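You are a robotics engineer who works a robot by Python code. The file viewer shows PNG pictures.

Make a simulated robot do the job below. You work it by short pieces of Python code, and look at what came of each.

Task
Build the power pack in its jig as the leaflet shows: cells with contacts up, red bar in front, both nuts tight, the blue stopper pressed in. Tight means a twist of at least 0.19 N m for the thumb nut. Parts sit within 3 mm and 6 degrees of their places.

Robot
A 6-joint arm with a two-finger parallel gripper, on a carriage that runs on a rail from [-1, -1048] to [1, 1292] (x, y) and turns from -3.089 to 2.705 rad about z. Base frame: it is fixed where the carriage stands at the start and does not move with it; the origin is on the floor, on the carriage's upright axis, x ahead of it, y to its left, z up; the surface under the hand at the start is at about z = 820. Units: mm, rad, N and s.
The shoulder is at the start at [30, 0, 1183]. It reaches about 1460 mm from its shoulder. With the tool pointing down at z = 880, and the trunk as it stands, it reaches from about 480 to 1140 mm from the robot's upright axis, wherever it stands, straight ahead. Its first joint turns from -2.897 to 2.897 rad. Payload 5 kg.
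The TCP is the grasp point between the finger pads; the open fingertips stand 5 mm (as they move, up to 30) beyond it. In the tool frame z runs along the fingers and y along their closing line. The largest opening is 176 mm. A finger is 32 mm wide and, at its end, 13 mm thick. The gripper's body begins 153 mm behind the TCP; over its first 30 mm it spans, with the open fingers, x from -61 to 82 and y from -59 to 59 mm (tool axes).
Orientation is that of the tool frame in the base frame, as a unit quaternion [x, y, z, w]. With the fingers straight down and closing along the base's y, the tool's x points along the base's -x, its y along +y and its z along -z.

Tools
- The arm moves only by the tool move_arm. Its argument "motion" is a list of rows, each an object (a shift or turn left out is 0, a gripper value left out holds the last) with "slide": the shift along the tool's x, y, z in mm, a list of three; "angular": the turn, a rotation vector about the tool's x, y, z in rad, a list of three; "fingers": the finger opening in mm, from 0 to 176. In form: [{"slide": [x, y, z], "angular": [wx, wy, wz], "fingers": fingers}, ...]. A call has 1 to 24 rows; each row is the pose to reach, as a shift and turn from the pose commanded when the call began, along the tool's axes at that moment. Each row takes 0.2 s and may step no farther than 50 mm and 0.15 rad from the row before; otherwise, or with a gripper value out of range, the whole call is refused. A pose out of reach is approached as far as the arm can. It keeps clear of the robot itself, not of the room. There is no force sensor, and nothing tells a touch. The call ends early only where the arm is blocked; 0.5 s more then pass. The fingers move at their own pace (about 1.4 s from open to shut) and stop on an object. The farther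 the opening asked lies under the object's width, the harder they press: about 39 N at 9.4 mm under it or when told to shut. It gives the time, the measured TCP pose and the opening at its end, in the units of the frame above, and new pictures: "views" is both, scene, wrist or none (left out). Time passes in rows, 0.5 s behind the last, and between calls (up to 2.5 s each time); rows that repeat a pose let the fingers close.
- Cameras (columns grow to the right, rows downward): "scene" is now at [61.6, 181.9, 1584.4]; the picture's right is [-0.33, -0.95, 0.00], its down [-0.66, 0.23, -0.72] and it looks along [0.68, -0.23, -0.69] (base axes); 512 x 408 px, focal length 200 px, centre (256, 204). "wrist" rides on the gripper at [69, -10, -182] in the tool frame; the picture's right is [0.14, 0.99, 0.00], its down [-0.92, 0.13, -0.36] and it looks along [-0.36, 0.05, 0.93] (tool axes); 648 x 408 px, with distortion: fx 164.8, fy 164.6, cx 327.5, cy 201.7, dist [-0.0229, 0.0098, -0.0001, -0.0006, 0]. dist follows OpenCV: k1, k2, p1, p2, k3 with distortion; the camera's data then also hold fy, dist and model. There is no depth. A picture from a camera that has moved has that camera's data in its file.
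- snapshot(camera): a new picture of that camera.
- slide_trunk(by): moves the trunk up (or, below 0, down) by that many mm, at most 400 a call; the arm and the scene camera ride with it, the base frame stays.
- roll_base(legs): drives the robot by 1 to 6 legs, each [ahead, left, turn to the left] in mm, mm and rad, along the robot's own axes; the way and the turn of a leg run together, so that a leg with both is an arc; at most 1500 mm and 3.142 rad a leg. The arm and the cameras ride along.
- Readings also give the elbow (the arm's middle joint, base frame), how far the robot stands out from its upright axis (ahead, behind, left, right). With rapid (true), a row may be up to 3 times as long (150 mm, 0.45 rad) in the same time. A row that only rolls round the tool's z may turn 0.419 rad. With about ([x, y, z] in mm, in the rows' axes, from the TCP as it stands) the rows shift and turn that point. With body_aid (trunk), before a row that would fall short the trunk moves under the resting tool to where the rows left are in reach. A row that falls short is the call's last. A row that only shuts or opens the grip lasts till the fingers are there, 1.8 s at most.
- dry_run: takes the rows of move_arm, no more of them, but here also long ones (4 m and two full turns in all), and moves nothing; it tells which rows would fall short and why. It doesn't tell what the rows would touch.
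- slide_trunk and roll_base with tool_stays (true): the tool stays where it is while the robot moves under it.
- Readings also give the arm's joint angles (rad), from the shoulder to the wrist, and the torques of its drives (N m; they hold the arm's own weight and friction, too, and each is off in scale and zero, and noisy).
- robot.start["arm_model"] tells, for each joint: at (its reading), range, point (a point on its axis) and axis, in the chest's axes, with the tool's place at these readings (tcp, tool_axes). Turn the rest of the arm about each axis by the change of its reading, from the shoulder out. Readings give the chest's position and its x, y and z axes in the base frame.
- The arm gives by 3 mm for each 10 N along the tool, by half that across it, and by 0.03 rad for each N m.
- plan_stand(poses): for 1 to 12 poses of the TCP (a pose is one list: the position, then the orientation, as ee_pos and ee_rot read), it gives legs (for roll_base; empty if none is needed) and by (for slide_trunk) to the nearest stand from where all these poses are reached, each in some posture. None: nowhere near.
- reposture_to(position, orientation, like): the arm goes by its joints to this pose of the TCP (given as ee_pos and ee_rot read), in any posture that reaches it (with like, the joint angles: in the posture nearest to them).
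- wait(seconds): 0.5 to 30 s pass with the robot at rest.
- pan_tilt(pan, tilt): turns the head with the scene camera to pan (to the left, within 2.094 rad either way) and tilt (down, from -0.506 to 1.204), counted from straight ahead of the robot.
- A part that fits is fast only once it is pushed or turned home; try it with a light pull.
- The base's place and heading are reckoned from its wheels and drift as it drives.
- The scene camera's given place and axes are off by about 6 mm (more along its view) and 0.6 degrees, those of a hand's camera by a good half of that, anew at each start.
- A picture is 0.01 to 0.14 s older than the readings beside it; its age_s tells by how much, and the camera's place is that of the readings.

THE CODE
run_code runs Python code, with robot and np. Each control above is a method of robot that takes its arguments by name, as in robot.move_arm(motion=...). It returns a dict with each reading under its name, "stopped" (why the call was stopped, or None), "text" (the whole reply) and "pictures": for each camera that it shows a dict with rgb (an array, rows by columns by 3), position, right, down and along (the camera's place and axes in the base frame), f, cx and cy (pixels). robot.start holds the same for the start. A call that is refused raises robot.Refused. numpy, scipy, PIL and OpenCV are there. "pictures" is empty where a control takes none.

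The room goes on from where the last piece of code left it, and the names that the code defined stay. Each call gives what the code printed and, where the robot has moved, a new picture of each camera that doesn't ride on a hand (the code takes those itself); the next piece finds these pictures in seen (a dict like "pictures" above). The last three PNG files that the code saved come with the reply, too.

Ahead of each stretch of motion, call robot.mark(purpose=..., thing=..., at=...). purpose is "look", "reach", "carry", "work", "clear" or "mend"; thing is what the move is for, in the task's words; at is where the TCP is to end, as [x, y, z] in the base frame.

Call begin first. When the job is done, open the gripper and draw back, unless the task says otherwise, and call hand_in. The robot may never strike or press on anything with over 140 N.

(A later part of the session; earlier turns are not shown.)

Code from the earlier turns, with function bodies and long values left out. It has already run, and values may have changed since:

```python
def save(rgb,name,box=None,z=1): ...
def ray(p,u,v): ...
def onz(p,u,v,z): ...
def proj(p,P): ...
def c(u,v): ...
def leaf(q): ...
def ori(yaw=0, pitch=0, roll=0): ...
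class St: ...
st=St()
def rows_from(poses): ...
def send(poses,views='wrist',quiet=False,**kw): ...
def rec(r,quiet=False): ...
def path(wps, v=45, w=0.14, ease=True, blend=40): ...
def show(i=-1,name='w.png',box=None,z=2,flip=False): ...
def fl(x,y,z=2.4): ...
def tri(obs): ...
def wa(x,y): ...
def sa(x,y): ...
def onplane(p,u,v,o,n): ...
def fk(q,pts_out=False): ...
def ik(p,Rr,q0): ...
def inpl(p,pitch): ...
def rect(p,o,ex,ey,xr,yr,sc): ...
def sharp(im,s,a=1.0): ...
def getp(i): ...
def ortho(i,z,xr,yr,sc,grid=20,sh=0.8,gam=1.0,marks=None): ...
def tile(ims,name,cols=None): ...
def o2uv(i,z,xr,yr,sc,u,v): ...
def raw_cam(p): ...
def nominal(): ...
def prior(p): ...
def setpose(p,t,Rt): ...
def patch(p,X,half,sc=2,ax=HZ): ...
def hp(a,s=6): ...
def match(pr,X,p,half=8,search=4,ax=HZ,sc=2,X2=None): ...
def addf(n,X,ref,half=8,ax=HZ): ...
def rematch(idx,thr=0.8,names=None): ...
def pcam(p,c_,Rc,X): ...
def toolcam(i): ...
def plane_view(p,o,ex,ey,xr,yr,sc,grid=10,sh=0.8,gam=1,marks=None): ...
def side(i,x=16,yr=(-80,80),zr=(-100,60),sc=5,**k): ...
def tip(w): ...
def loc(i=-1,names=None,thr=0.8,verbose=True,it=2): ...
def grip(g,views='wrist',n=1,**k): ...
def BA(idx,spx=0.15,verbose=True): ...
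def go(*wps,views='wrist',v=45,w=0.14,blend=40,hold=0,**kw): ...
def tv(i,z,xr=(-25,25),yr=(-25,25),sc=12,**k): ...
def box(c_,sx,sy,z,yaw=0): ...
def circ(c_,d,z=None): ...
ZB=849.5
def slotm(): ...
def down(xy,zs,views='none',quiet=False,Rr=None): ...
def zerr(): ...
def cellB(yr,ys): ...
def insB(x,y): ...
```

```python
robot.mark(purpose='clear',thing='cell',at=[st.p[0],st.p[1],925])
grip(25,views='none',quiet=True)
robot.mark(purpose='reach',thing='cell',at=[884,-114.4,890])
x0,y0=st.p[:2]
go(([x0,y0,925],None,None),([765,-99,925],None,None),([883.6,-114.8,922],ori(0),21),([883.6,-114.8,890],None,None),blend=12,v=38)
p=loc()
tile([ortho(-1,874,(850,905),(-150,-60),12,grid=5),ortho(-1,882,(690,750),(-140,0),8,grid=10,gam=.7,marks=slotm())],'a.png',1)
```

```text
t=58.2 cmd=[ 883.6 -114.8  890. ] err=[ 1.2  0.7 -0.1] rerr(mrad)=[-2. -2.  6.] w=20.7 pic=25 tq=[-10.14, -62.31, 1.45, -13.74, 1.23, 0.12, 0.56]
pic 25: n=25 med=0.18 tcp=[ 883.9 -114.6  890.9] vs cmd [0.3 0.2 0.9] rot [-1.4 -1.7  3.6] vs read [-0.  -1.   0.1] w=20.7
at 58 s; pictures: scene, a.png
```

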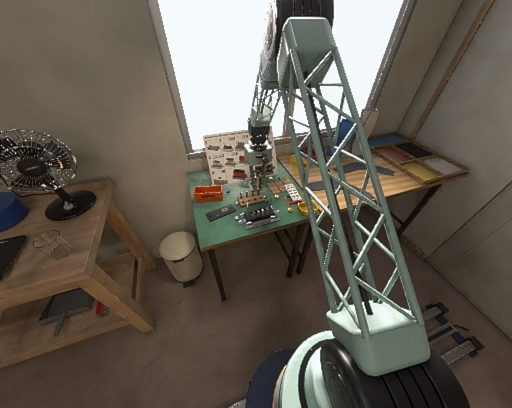

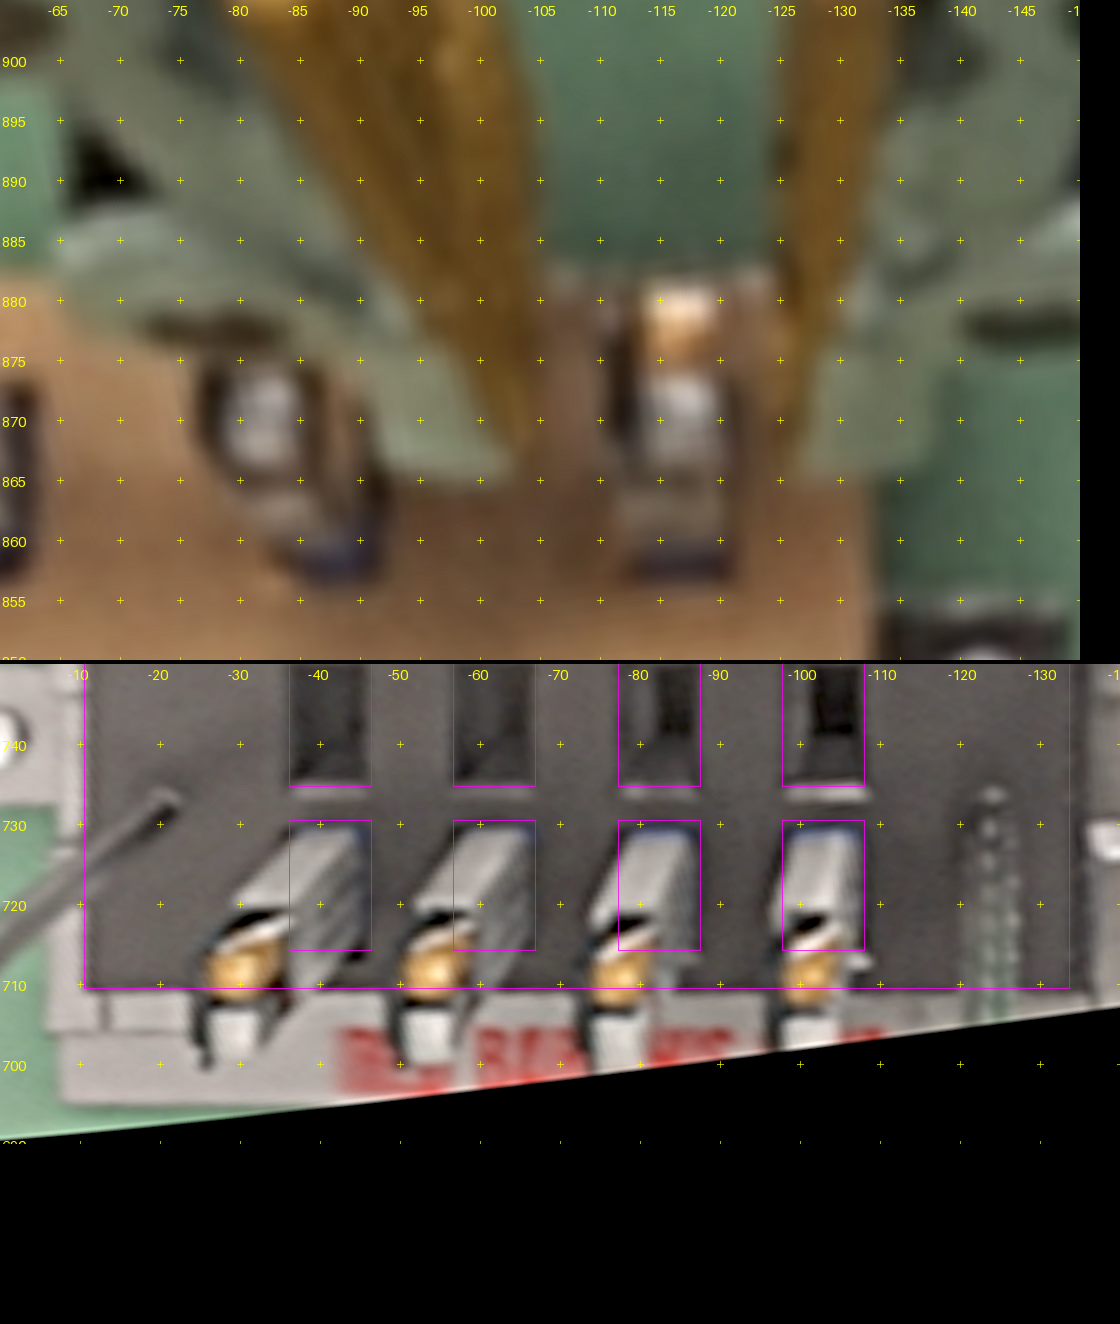

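```python
grip(3,views='none',quiet=True); print('held',st.r['width'])
robot.mark(purpose='carry',thing='cell',at=[741,-99.2,897.5])
go(([883.6,-114.8,931],None,None),([800,-99.2,932],None,None),([741,-99.2,930],None,None),([741,-99.2,921],None,None),blend=14,v=36,hold=1)
p=loc(); zb=p['tp'][2]-67.5
tile([ortho(-1,ZB,(695,750),(-135,-35),14,grid=5,gam=.6,marks=slotm()),ortho(-1,zb,(710,745),(-135,-35),14,grid=5,gam=.6)],'a.png',1)
```

```text
held 8.9
t=60.7 cmd=[741.  -99.2 921. ] err=[ 1.1  0.5 -2. ] rerr(mrad)=[0. 2. 0.] w=8.9 pic=26 tq=[-9.27, -52.88, 1.95, -10.56, 1.3, 0.24, 0.67]
pic 26: n=24 med=0.24 tcp=[740.9 -99.1 919.2] vs cmd [-0.1  0.1 -1.8] rot [-0.8  0.1  0.2] vs read [-0.5 -0.3  0.3] w=8.9
at 61 s; pictures: scene, a.png
```

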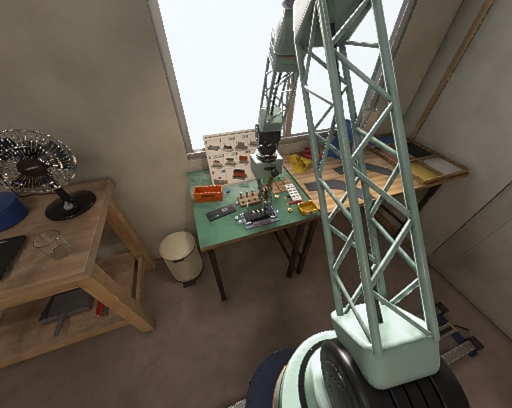

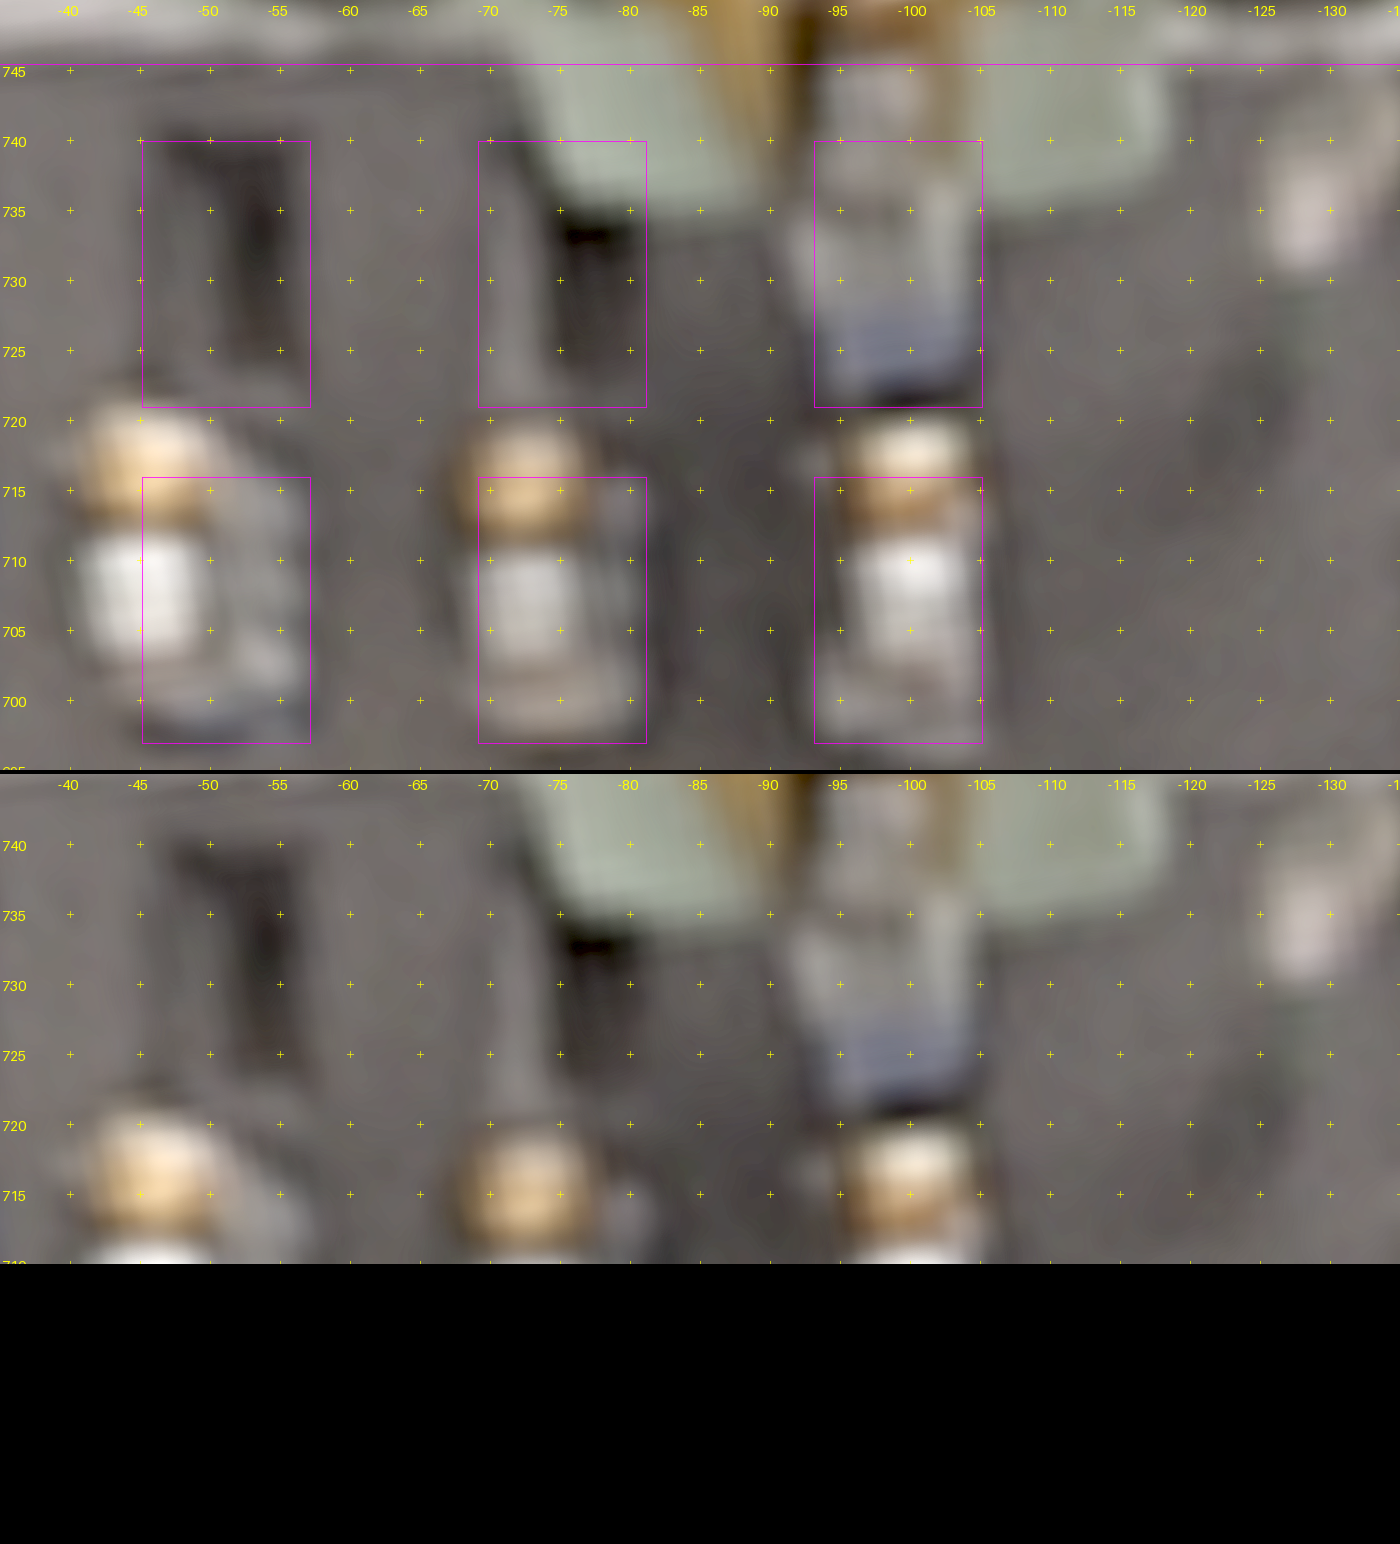

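```python
def insA(x,y):
    down((x,y),(918,915.5,912.5,911))
    if zerr()>2.5: print('BLOCKED'); return False
    down((x,y),(906,901,898,897),'wrist'); loc(); return zerr()<3
print(insA(741.3,-99.2))
tile([side(-1,16.5,(-45,45),(-40,45),8)],'a.png')
```

```text
t=61.8 cmd=[741.3 -99.2 911. ] err=[ 1.7 -0.4 -0.9] rerr(mrad)=[0. 0. 0.] w=8.9 pic=None tq=[-9.13, -54.26, 1.8, -10.09, 1.27, 0.24, 0.53]
t=62.8 cmd=[741.3 -99.2 897. ] err=[ 0.1 -0.7 -0.1] rerr(mrad)=[-2.  0.  0.] w=8.9 pic=27 tq=[-10.23, -53.36, 1.01, -10.36, 1.07, 0.18, 0.64]
pic 27: n=25 med=0.22 tcp=[741.5 -99.7 897.1] vs cmd [ 0.2 -0.5  0.1] rot [-1.3 -1.3 -0.1] vs read [ 0.7 -0.   0.1] w=8.9
True
at 63 s; pictures: scene, a.png
```

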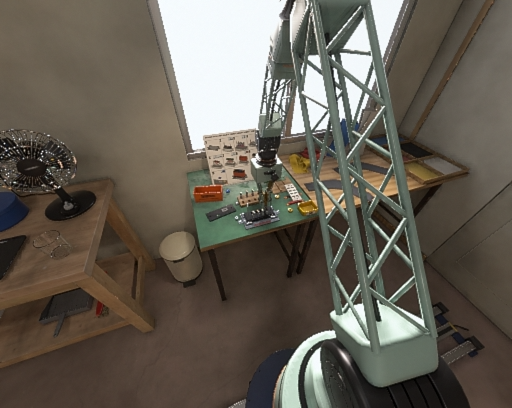

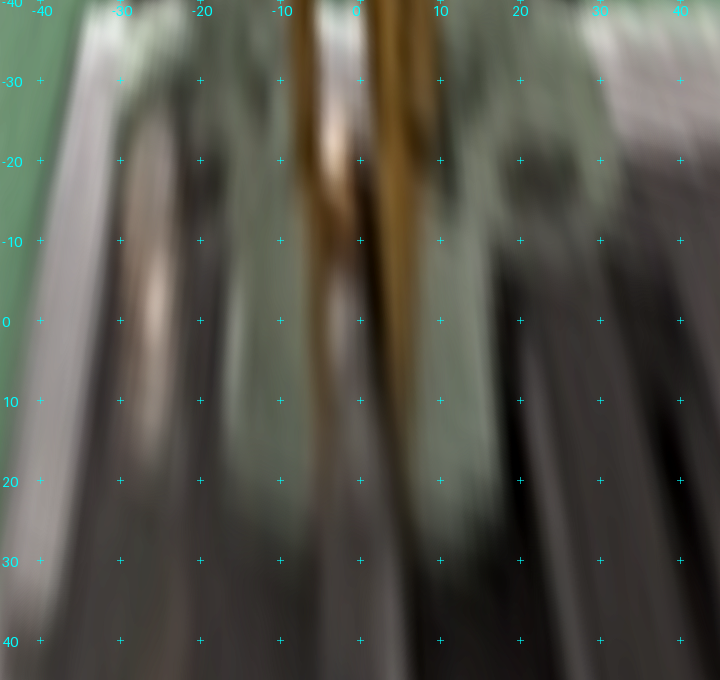

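```python
def cellA(yr,ys,gopen=12.3,dy=0):
    robot.mark(purpose='clear',thing='cell',at=[st.p[0],st.p[1],925])
    send([(st.p+[0,dy,0],st.R,gopen)]*2,'none',True); print('open',st.r['width'])
    robot.mark(purpose='reach',thing='cell',at=[884,yr,890])
    x0,y0=st.p[:2]
    go(([x0,y0,925],None,None),([770,y0,925],None,21),([883.6,yr-.2,922],None,None),([883.6,yr-.2,890],None,None),blend=10,v=38)
    loc(); grip(3,views='none',quiet=True); print('held',st.r['width'])
    robot.mark(purpose='carry',thing='cell',at=[741.2,ys,897])
    go(([883.6,yr-.2,931],None,None),([800,ys,932],None,None),([741.2,ys,930],None,None),([741.2,ys,922],None,None),blend=14,v=36,hold=1)
    p=loc(); zb=p['tp'][2]-67.5
    tile([ortho(-1,ZB,(695,750),(ys-45,ys+50),14,grid=5,gam=.6,marks=slotm()),ortho(-1,zb,(710,745),(ys-45,ys+50),14,grid=5,gam=.6)],'a.png',1)
cellA(-80.4,-75.1,13)
```

```text
open 13.2
t=65.4 cmd=[883.6 -80.6 890. ] err=[ 0.  -1.3 -0.7] rerr(mrad)=[-2.  2. -2.] w=20.8 pic=28 tq=[-8.24, -63.59, 1.89, -13.91, 1.18, 0.39, 0.5]
pic 28: n=30 med=0.25 tcp=[883.1 -81.5 890.4] vs cmd [-0.5 -0.9  0.4] rot [-2.5  1.4 -0.9] vs read [-0.3  0.3  0.8] w=20.8
held 8.6
t=67.9 cmd=[741.2 -75.1 922. ] err=[-0.3 -0.5 -0.6] rerr(mrad)=[-2.  2. -2.] w=8.6 pic=29 tq=[-8.67, -53.91, 2.1, -10.71, 1.04, 0.11, 0.5]
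pic 29: n=26 med=0.22 tcp=[739.7 -74.3 921.4] vs cmd [-1.5  0.8 -0.6] rot [-1.3  1.8  0.2] vs read [-0.9  0.7  0.1] w=8.6
at 68 s; pictures: scene, a.png
```

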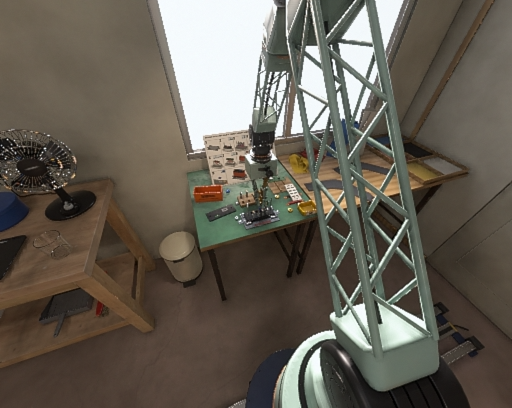

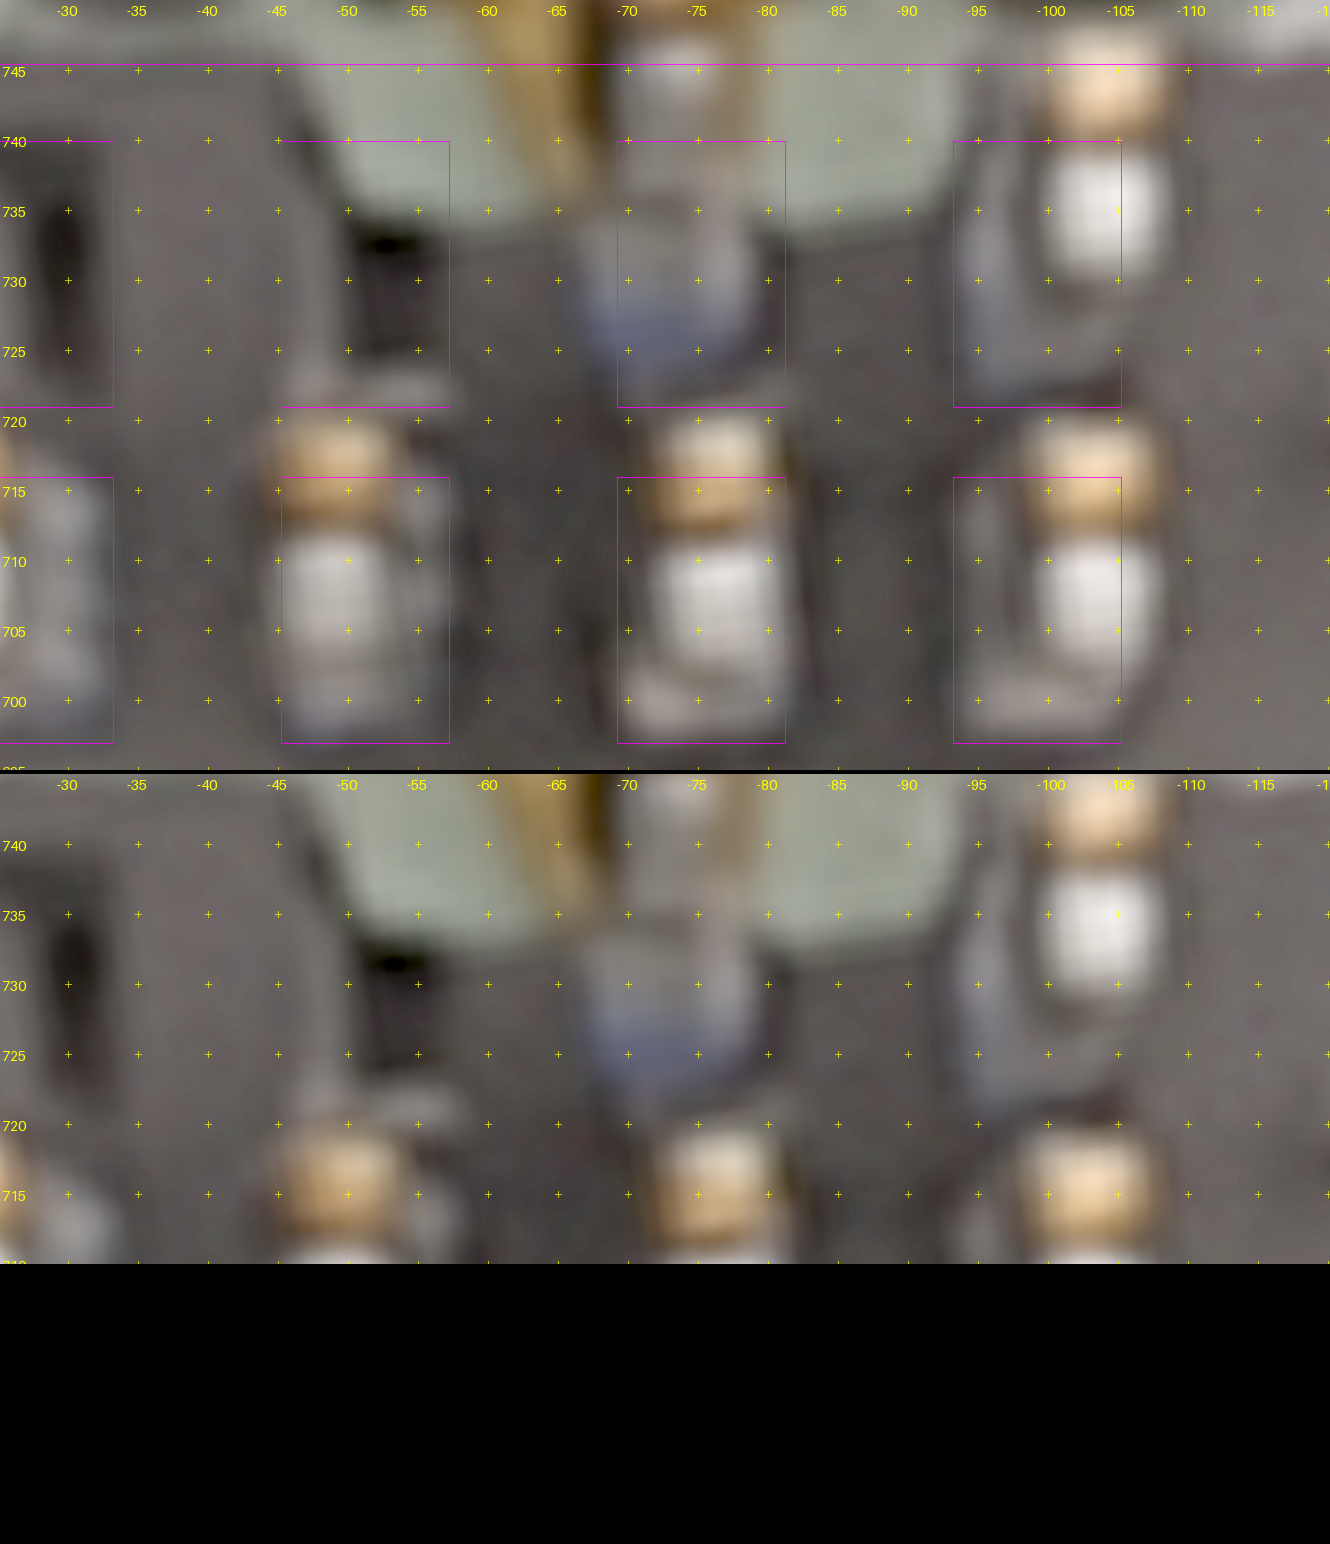

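```python
def insA(x,y,y2=None):
    y2=y if y2 is None else y2
    down((x,y),(920.5,918,915.5,912.5,911))
    if zerr()>2.5: print('BLOCKED'); return False
    down((x,y2),(906,901,898,897),'wrist'); loc(); return zerr()<3
print(insA(740.7,-76.5,-75.6))
tile([side(-1,16.5,(-45,45),(-40,45),8),ortho(-1,882,(695,750),(-115,-35),12,grid=5)],'a.png')
```

```text
t=69.2 cmd=[740.7 -76.5 911. ] err=[ 0.1  0.1 -0.9] rerr(mrad)=[-2.  2. -2.] w=8.6 pic=None tq=[-9.07, -53.68, 1.71, -10.1, 1.14, 0.02, 0.46]
t=70.2 cmd=[740.7 -75.6 897. ] err=[ 0.5  0.9 -0.3] rerr(mrad)=[-2.  0. -2.] w=8.6 pic=30 tq=[-9.49, -53.66, 1.51, -10.28, 1.34, -0.01, 0.53]
pic 30: n=25 med=0.19 tcp=[740.4 -75.2 897.7] vs cmd [-0.3  0.4  0.7] rot [-3.2 -0.3  0.1] vs read [-0.7 -0.4  0.7] w=8.6
True
at 70 s; pictures: scene, a.png
```

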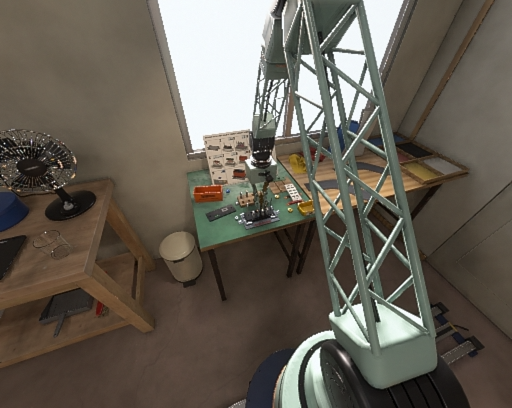

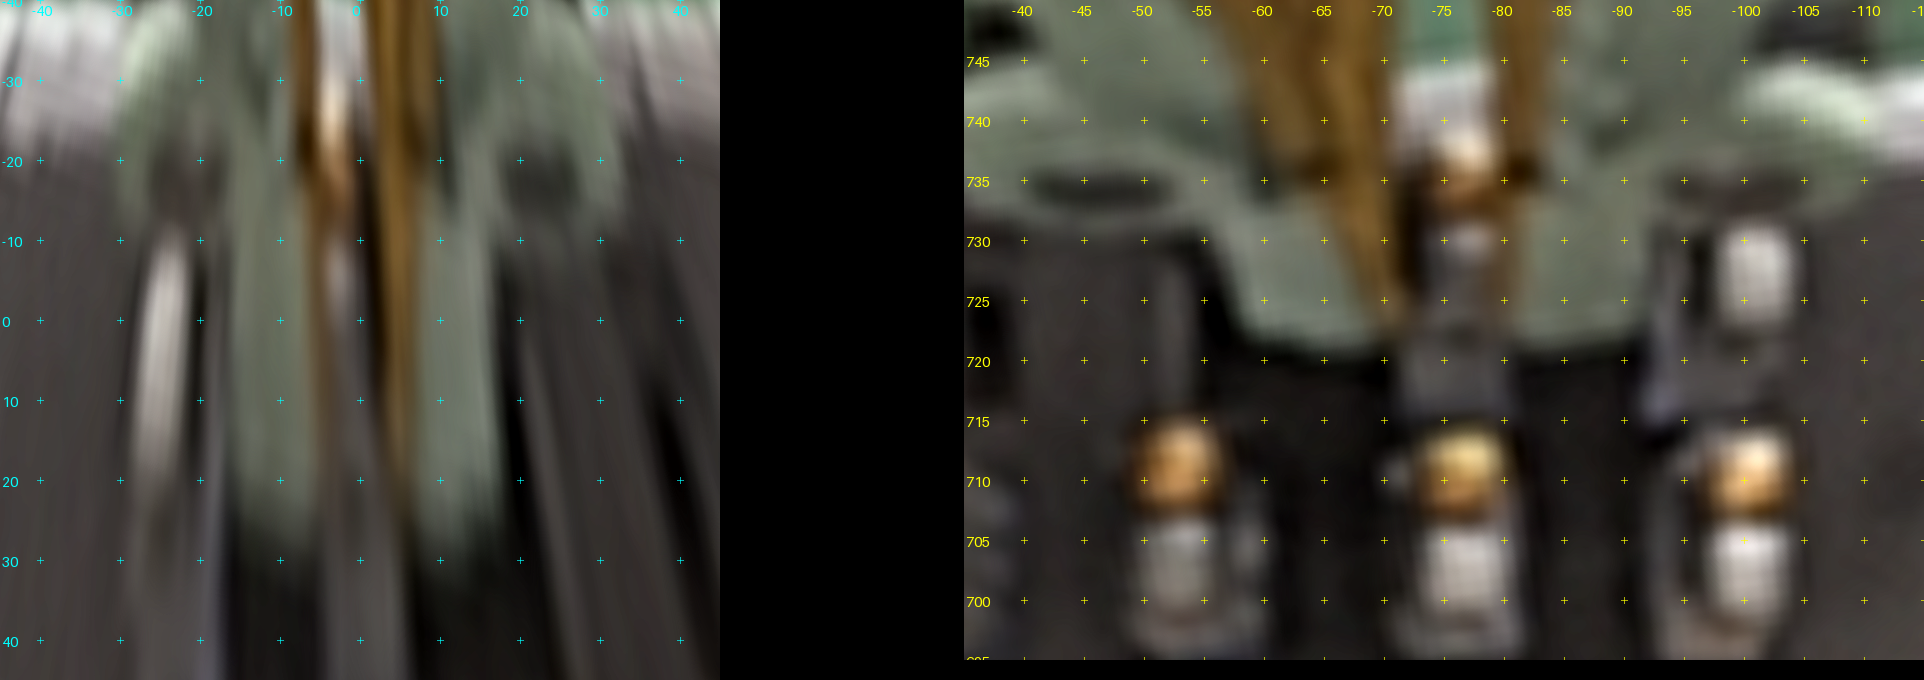

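```python
cellA(-46.2,-51.5,12.2,0.2)
```

```text
open 11.5
t=72.9 cmd=[883.6 -46.4 890. ] err=[-0.8 -0.3 -0.4] rerr(mrad)=[-2.  2. -2.] w=20.2 pic=31 tq=[-8.52, -61.5, 1.17, -13.81, 1.21, 0.32, 0.44]
pic 31: n=26 med=0.17 tcp=[882.8 -46.6 890. ] vs cmd [-0.8 -0.2 -0. ] rot [-2.5  2.5 -1.2] vs read [ 0.1 -0.6  0. ] w=20.2
held 8.9
t=75.5 cmd=[741.2 -51.5 922. ] err=[ 0.   0.1 -0.6] rerr(mrad)=[-2.  2. -2.] w=8.9 pic=32 tq=[-9.71, -53.22, 1.06, -9.89, 1.04, 0.21, 0.5]
pic 32: n=30 med=0.17 tcp=[741.3 -51.3 921.9] vs cmd [ 0.1  0.2 -0.1] rot [-1.9  0.5 -0.5] vs read [0.2 0.3 0.2] w=8.9
at 76 s; pictures: scene, a.png
```

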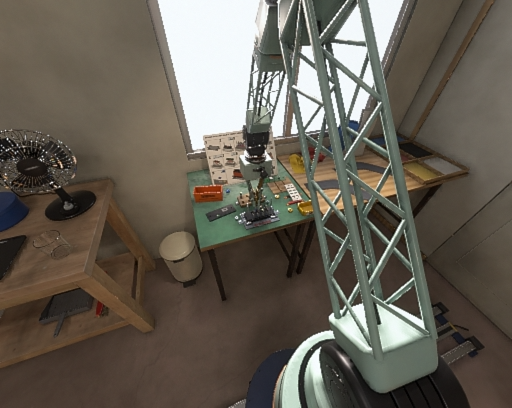

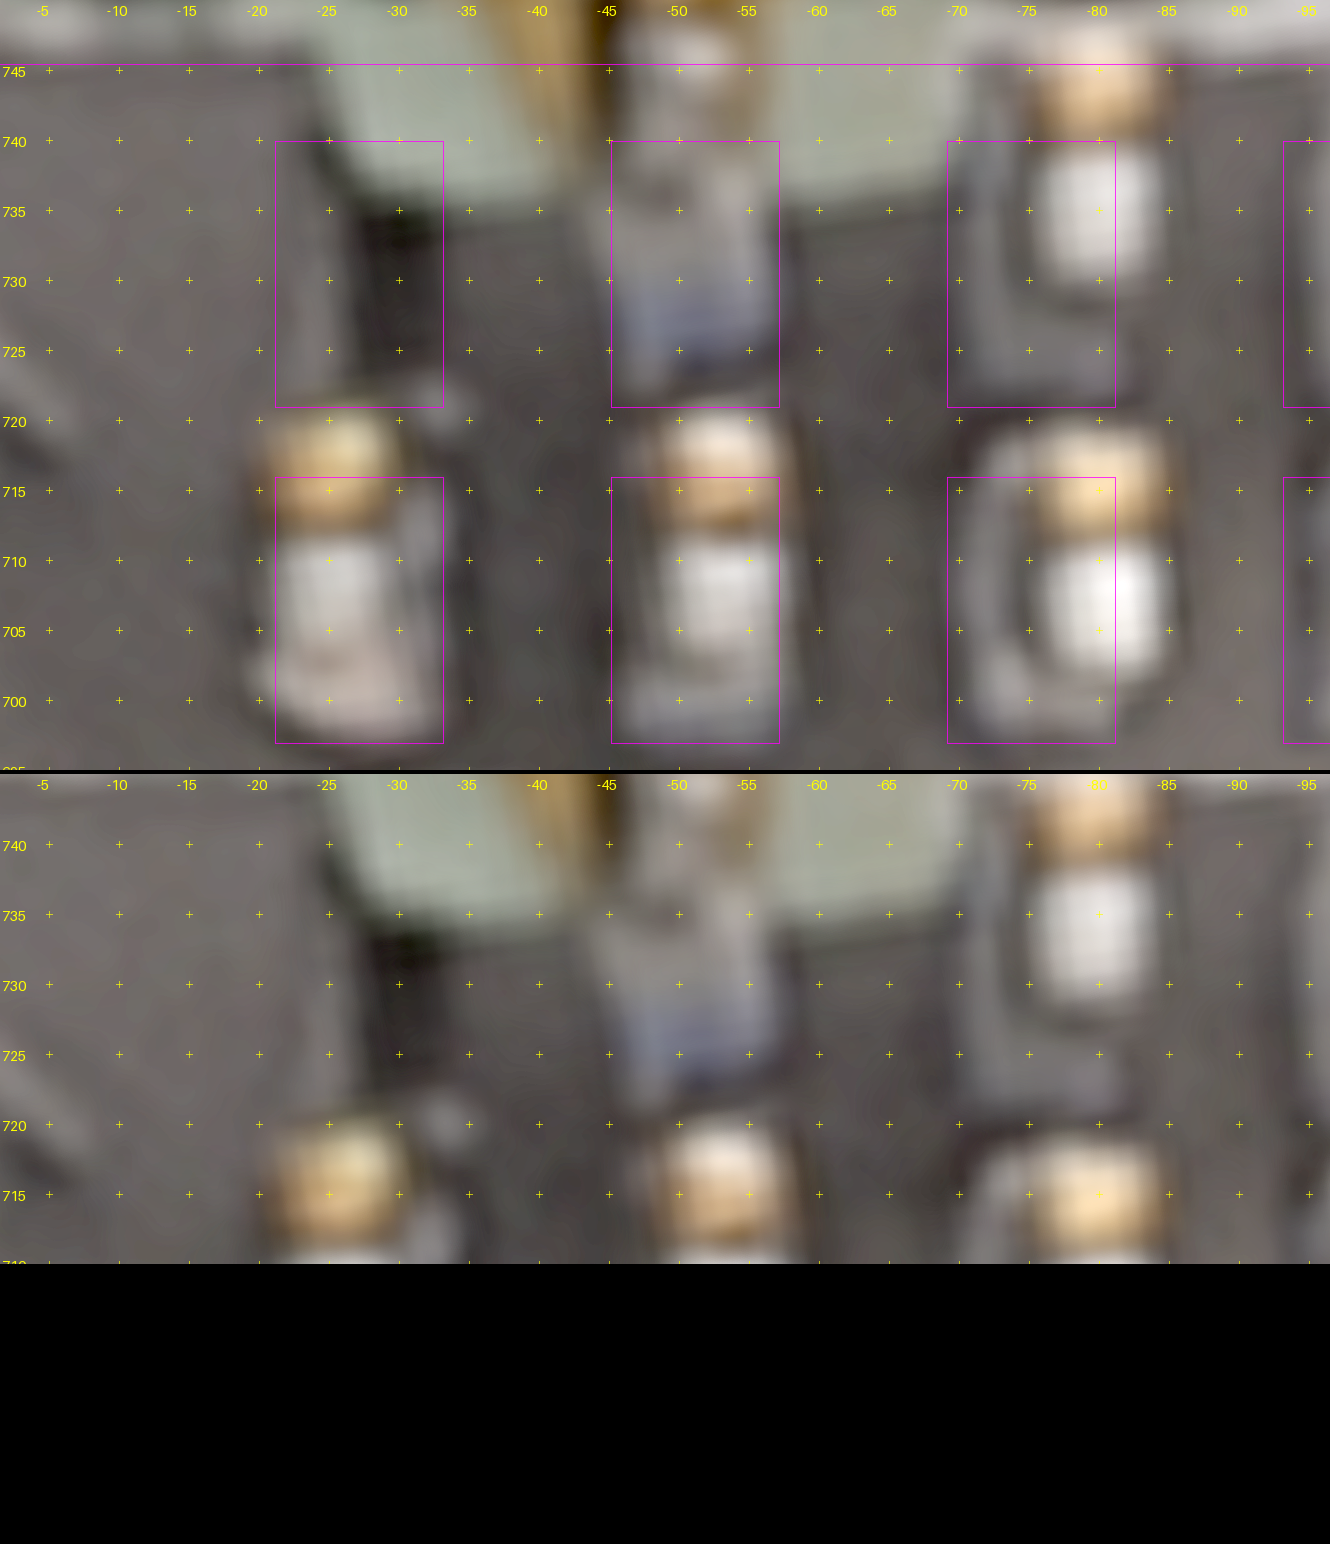

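```python
if insA(740.7,-51.6,-51.4): cellA(-12.2,-27.5,12.2,0.2)
```

```text
t=76.9 cmd=[740.7 -51.6 911. ] err=[ 0.2  0.3 -0.3] rerr(mrad)=[-2.  0. -2.] w=8.9 pic=None tq=[-8.94, -53.93, 2.16, -10.51, 1.32, 0.26, 0.56]
t=77.9 cmd=[740.7 -51.4 897. ] err=[-0.8  0.5  0.1] rerr(mrad)=[-4.  0. -2.] w=8.9 pic=33 tq=[-9.25, -53.78, 1.53, -9.94, 1.31, 0.17, 0.56]
pic 33: n=29 med=0.27 tcp=[740.4 -51.3 896.9] vs cmd [-0.3  0.1 -0.1] rot [-3.6  0.3 -1. ] vs read [ 0.4 -0.3 -0.4] w=8.9
open 11.8
t=80.7 cmd=[883.6 -12.4 890. ] err=[1.5 0.1 0.7] rerr(mrad)=[-2.  4. -2.] w=20.7 pic=34 tq=[-10.42, -61.74, 1.9, -13.04, 1.09, 0.2, 0.61]
pic 34: n=27 med=0.23 tcp=[883.8 -12.7 889.2] vs cmd [ 0.2 -0.3 -0.8] rot [-3.3  3.8 -0.6] vs read [-0.7 -0.4 -0.7] w=20.7
held 8.9
t=83.5 cmd=[741.2 -27.5 922. ] err=[ 0.3 -1.6 -0.4] rerr(mrad)=[-2.  4.  0.] w=8.9 pic=35 tq=[-8.57, -53.29, 2.02, -10.28, 1.04, 0.27, 0.62]
pic 35: n=30 med=0.22 tcp=[741.  -27.8 921.3] vs cmd [-0.2 -0.3 -0.7] rot [-1.6  3.4  0.2] vs read [-0.2  0.8 -0.2] w=8.9
at 83 s; pictures: scene, a.png
```

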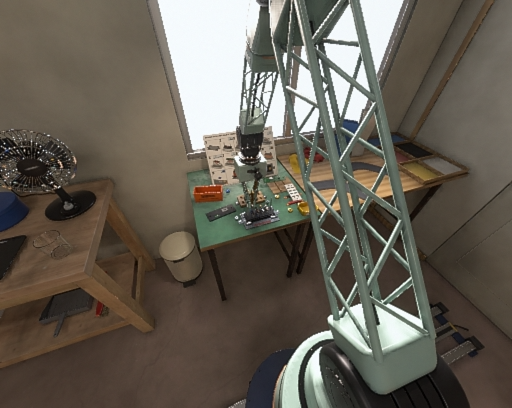

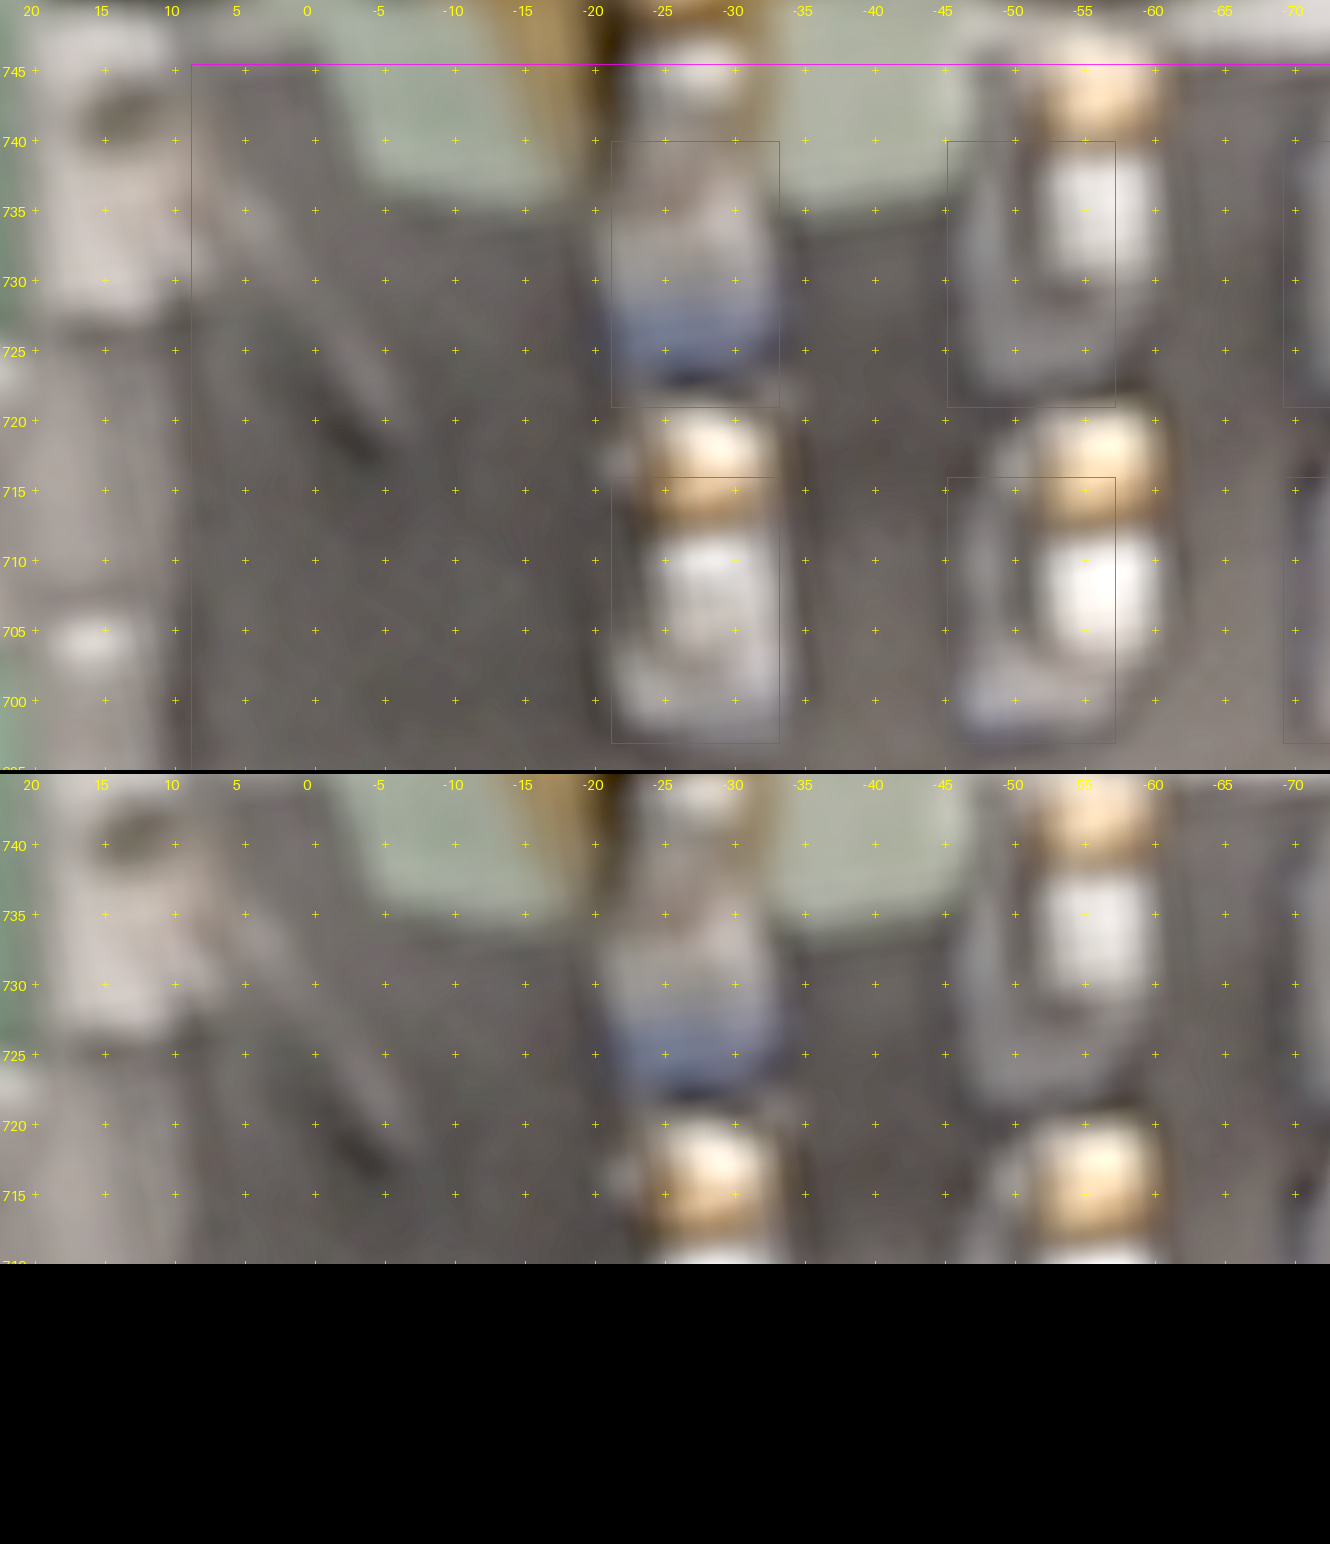

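```python
print(insA(741.1,-27.6,-27.4))
tile([ortho(i,935,(700,740),(-143,-103),9,grid=5,sh=.5) for i in (12,19,22,26,29,32)]+[ortho(i,935,(700,740),(-23,17),9,grid=5,sh=.5) for i in (9,35,36)],'a.png',3)
tile([ortho(i,837,(720,760),(30,70),9,grid=5,sh=.5) for i in (5,6,36)]+[ortho(i,837,(777,817),(-163,-123),9,grid=5,sh=.5) for i in (8,25,26)],'b.png',3)
tile([plane_view(st.pics[i],[718.4,0,0],[0,-1,0],[0,0,-1],(103,143),(-950,-840),8) for i in (9,10,11,18)]+[plane_view(st.pics[6],[0,210.5,0],[1,0,0],[0,0,-1],(680,720),(-940,-830),8)],'c.png')
```

```text
t=84.8 cmd=[741.1 -27.6 911. ] err=[-0.2 -0.6 -0.2] rerr(mrad)=[-2.  2. -2.] w=8.9 pic=None tq=[-9.6, -53.97, 1.56, -9.86, 1.2, 0.17, 0.5]
t=85.9 cmd=[741.1 -27.4 897. ] err=[ 0.5 -1.2  0. ] rerr(mrad)=[-2.  2. -2.] w=8.9 pic=36 tq=[-9.37, -54.54, 2.14, -9.5, 1.05, 0.19, 0.68]
pic 36: n=27 med=0.25 tcp=[740.3 -27.6 897.2] vs cmd [-0.8 -0.2  0.2] rot [-1.8  2.9 -0.1] vs read [-0.7  0.6 -1. ] w=8.9
True
at 86 s; pictures: scene, a.png, b.png, c.png
```

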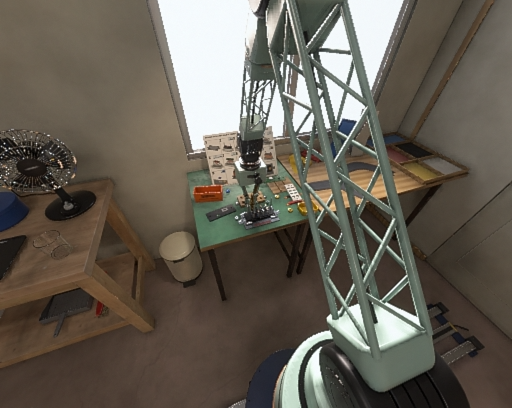

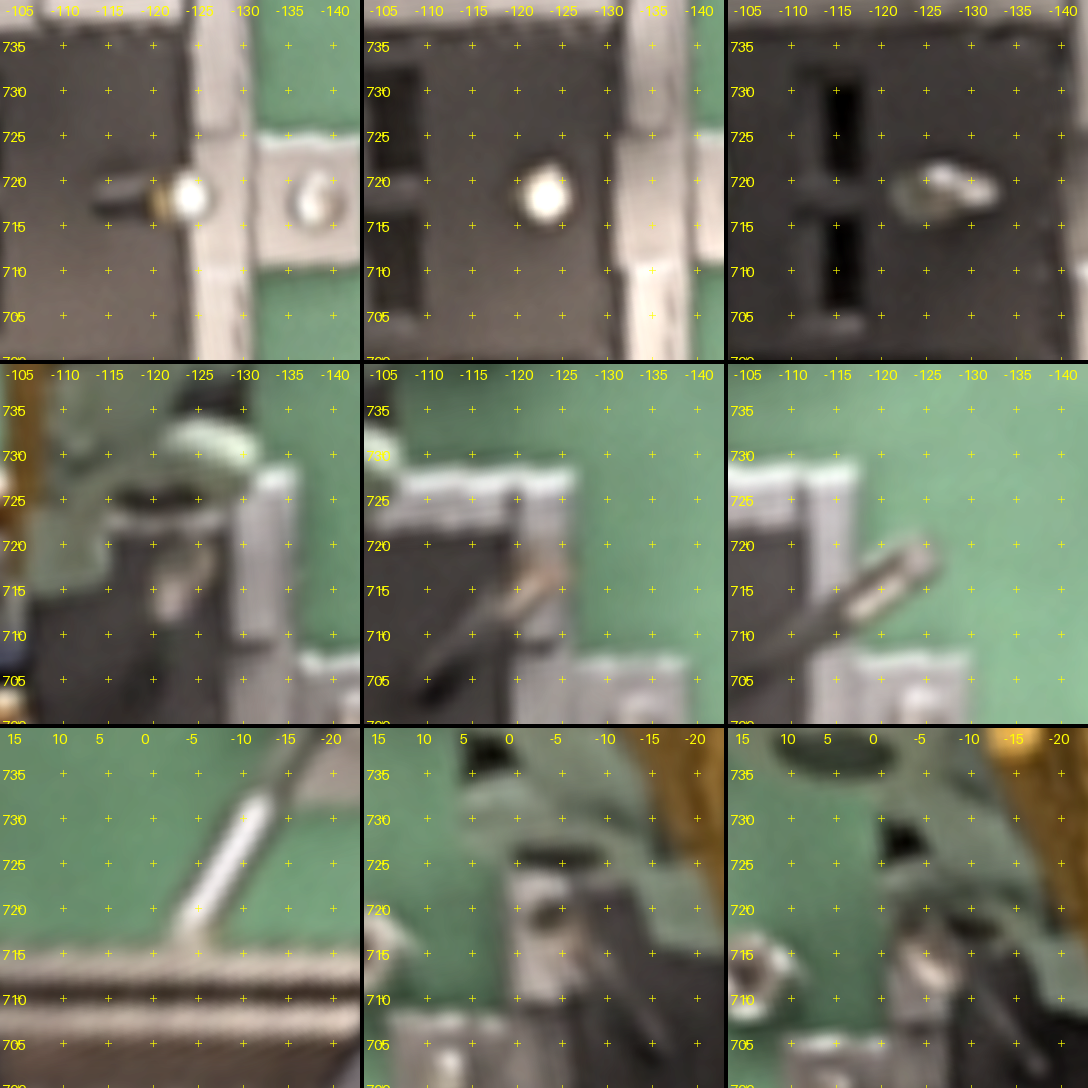

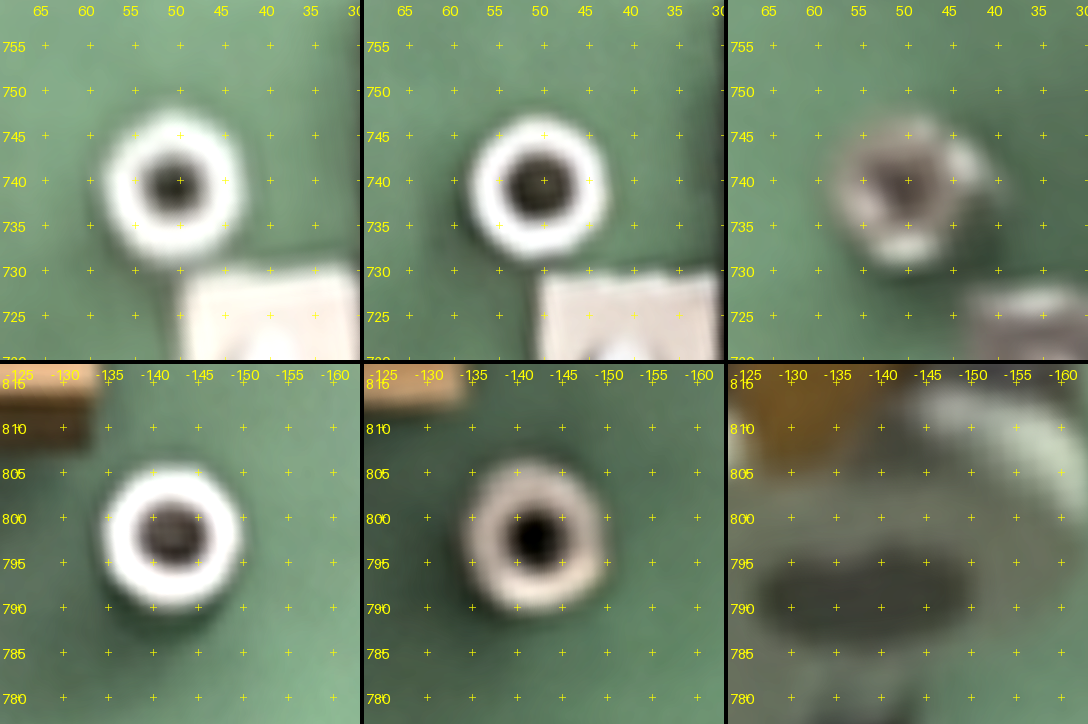

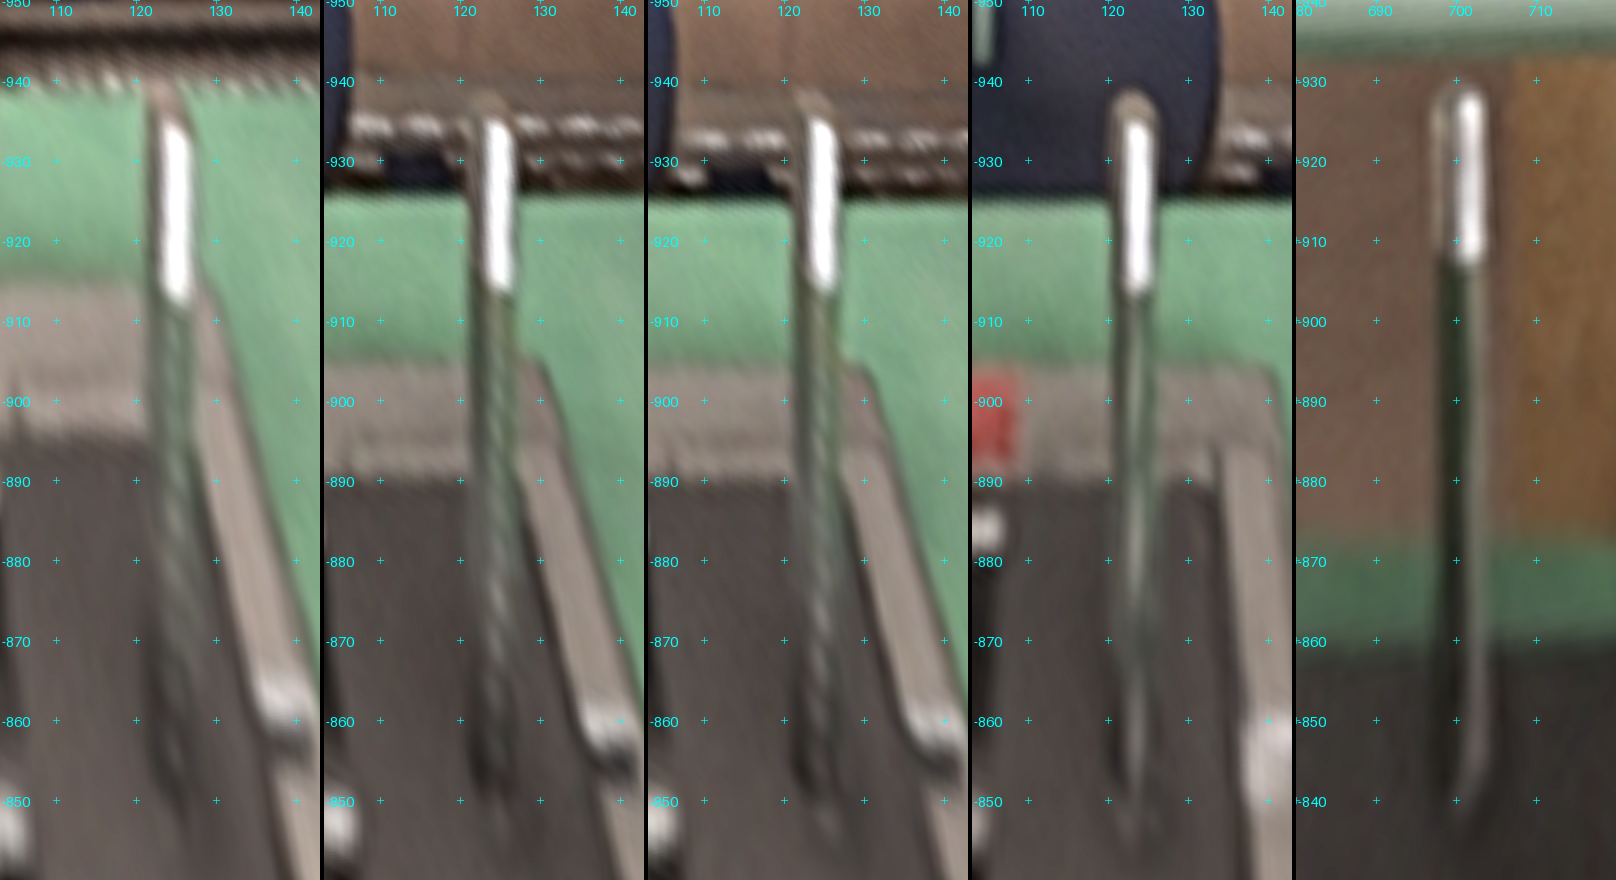

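```python
robot.mark(purpose='clear',thing='cell',at=[st.p[0],st.p[1],925])
send([(st.p+[0,.2,0],st.R,12.2)]*2,'none',True)
robot.mark(purpose='reach',thing='spacer',at=[739.3,53.6,858])
x0,y0=st.p[:2]
go(([x0,y0,928],None,None),([772,-15,932],ori(10),25),([765,45,925],ori(60),None),([739.3,53.8,895],ori(90),None),([739.3,53.8,858],None,None),blend=12,v=38)
p=loc()
tile([ortho(-1,837,(710,770),(15,90),9,grid=5),ortho(-1,882,(690,750),(-75,10),9,grid=10,gam=.7)],'a.png',2)
```

```text
t=90.3 cmd=[739.3  53.8 858. ] err=[ 0.4 -0.1 -2.1] rerr(mrad)=[-2.8  2.8  1.4] w=24.6 pic=37 tq=[-9.27, -53.91, 1.53, -8.81, 1.17, 0.15, 0.59]
pic 37: n=10 med=0.34 tcp=[739.8  54.4 857.2] vs cmd [ 0.5  0.6 -0.8] rot [-2.5  3.3  1. ] vs read [-0.1 -0.1  0. ] w=24.6
at 90 s; pictures: scene, a.png
```

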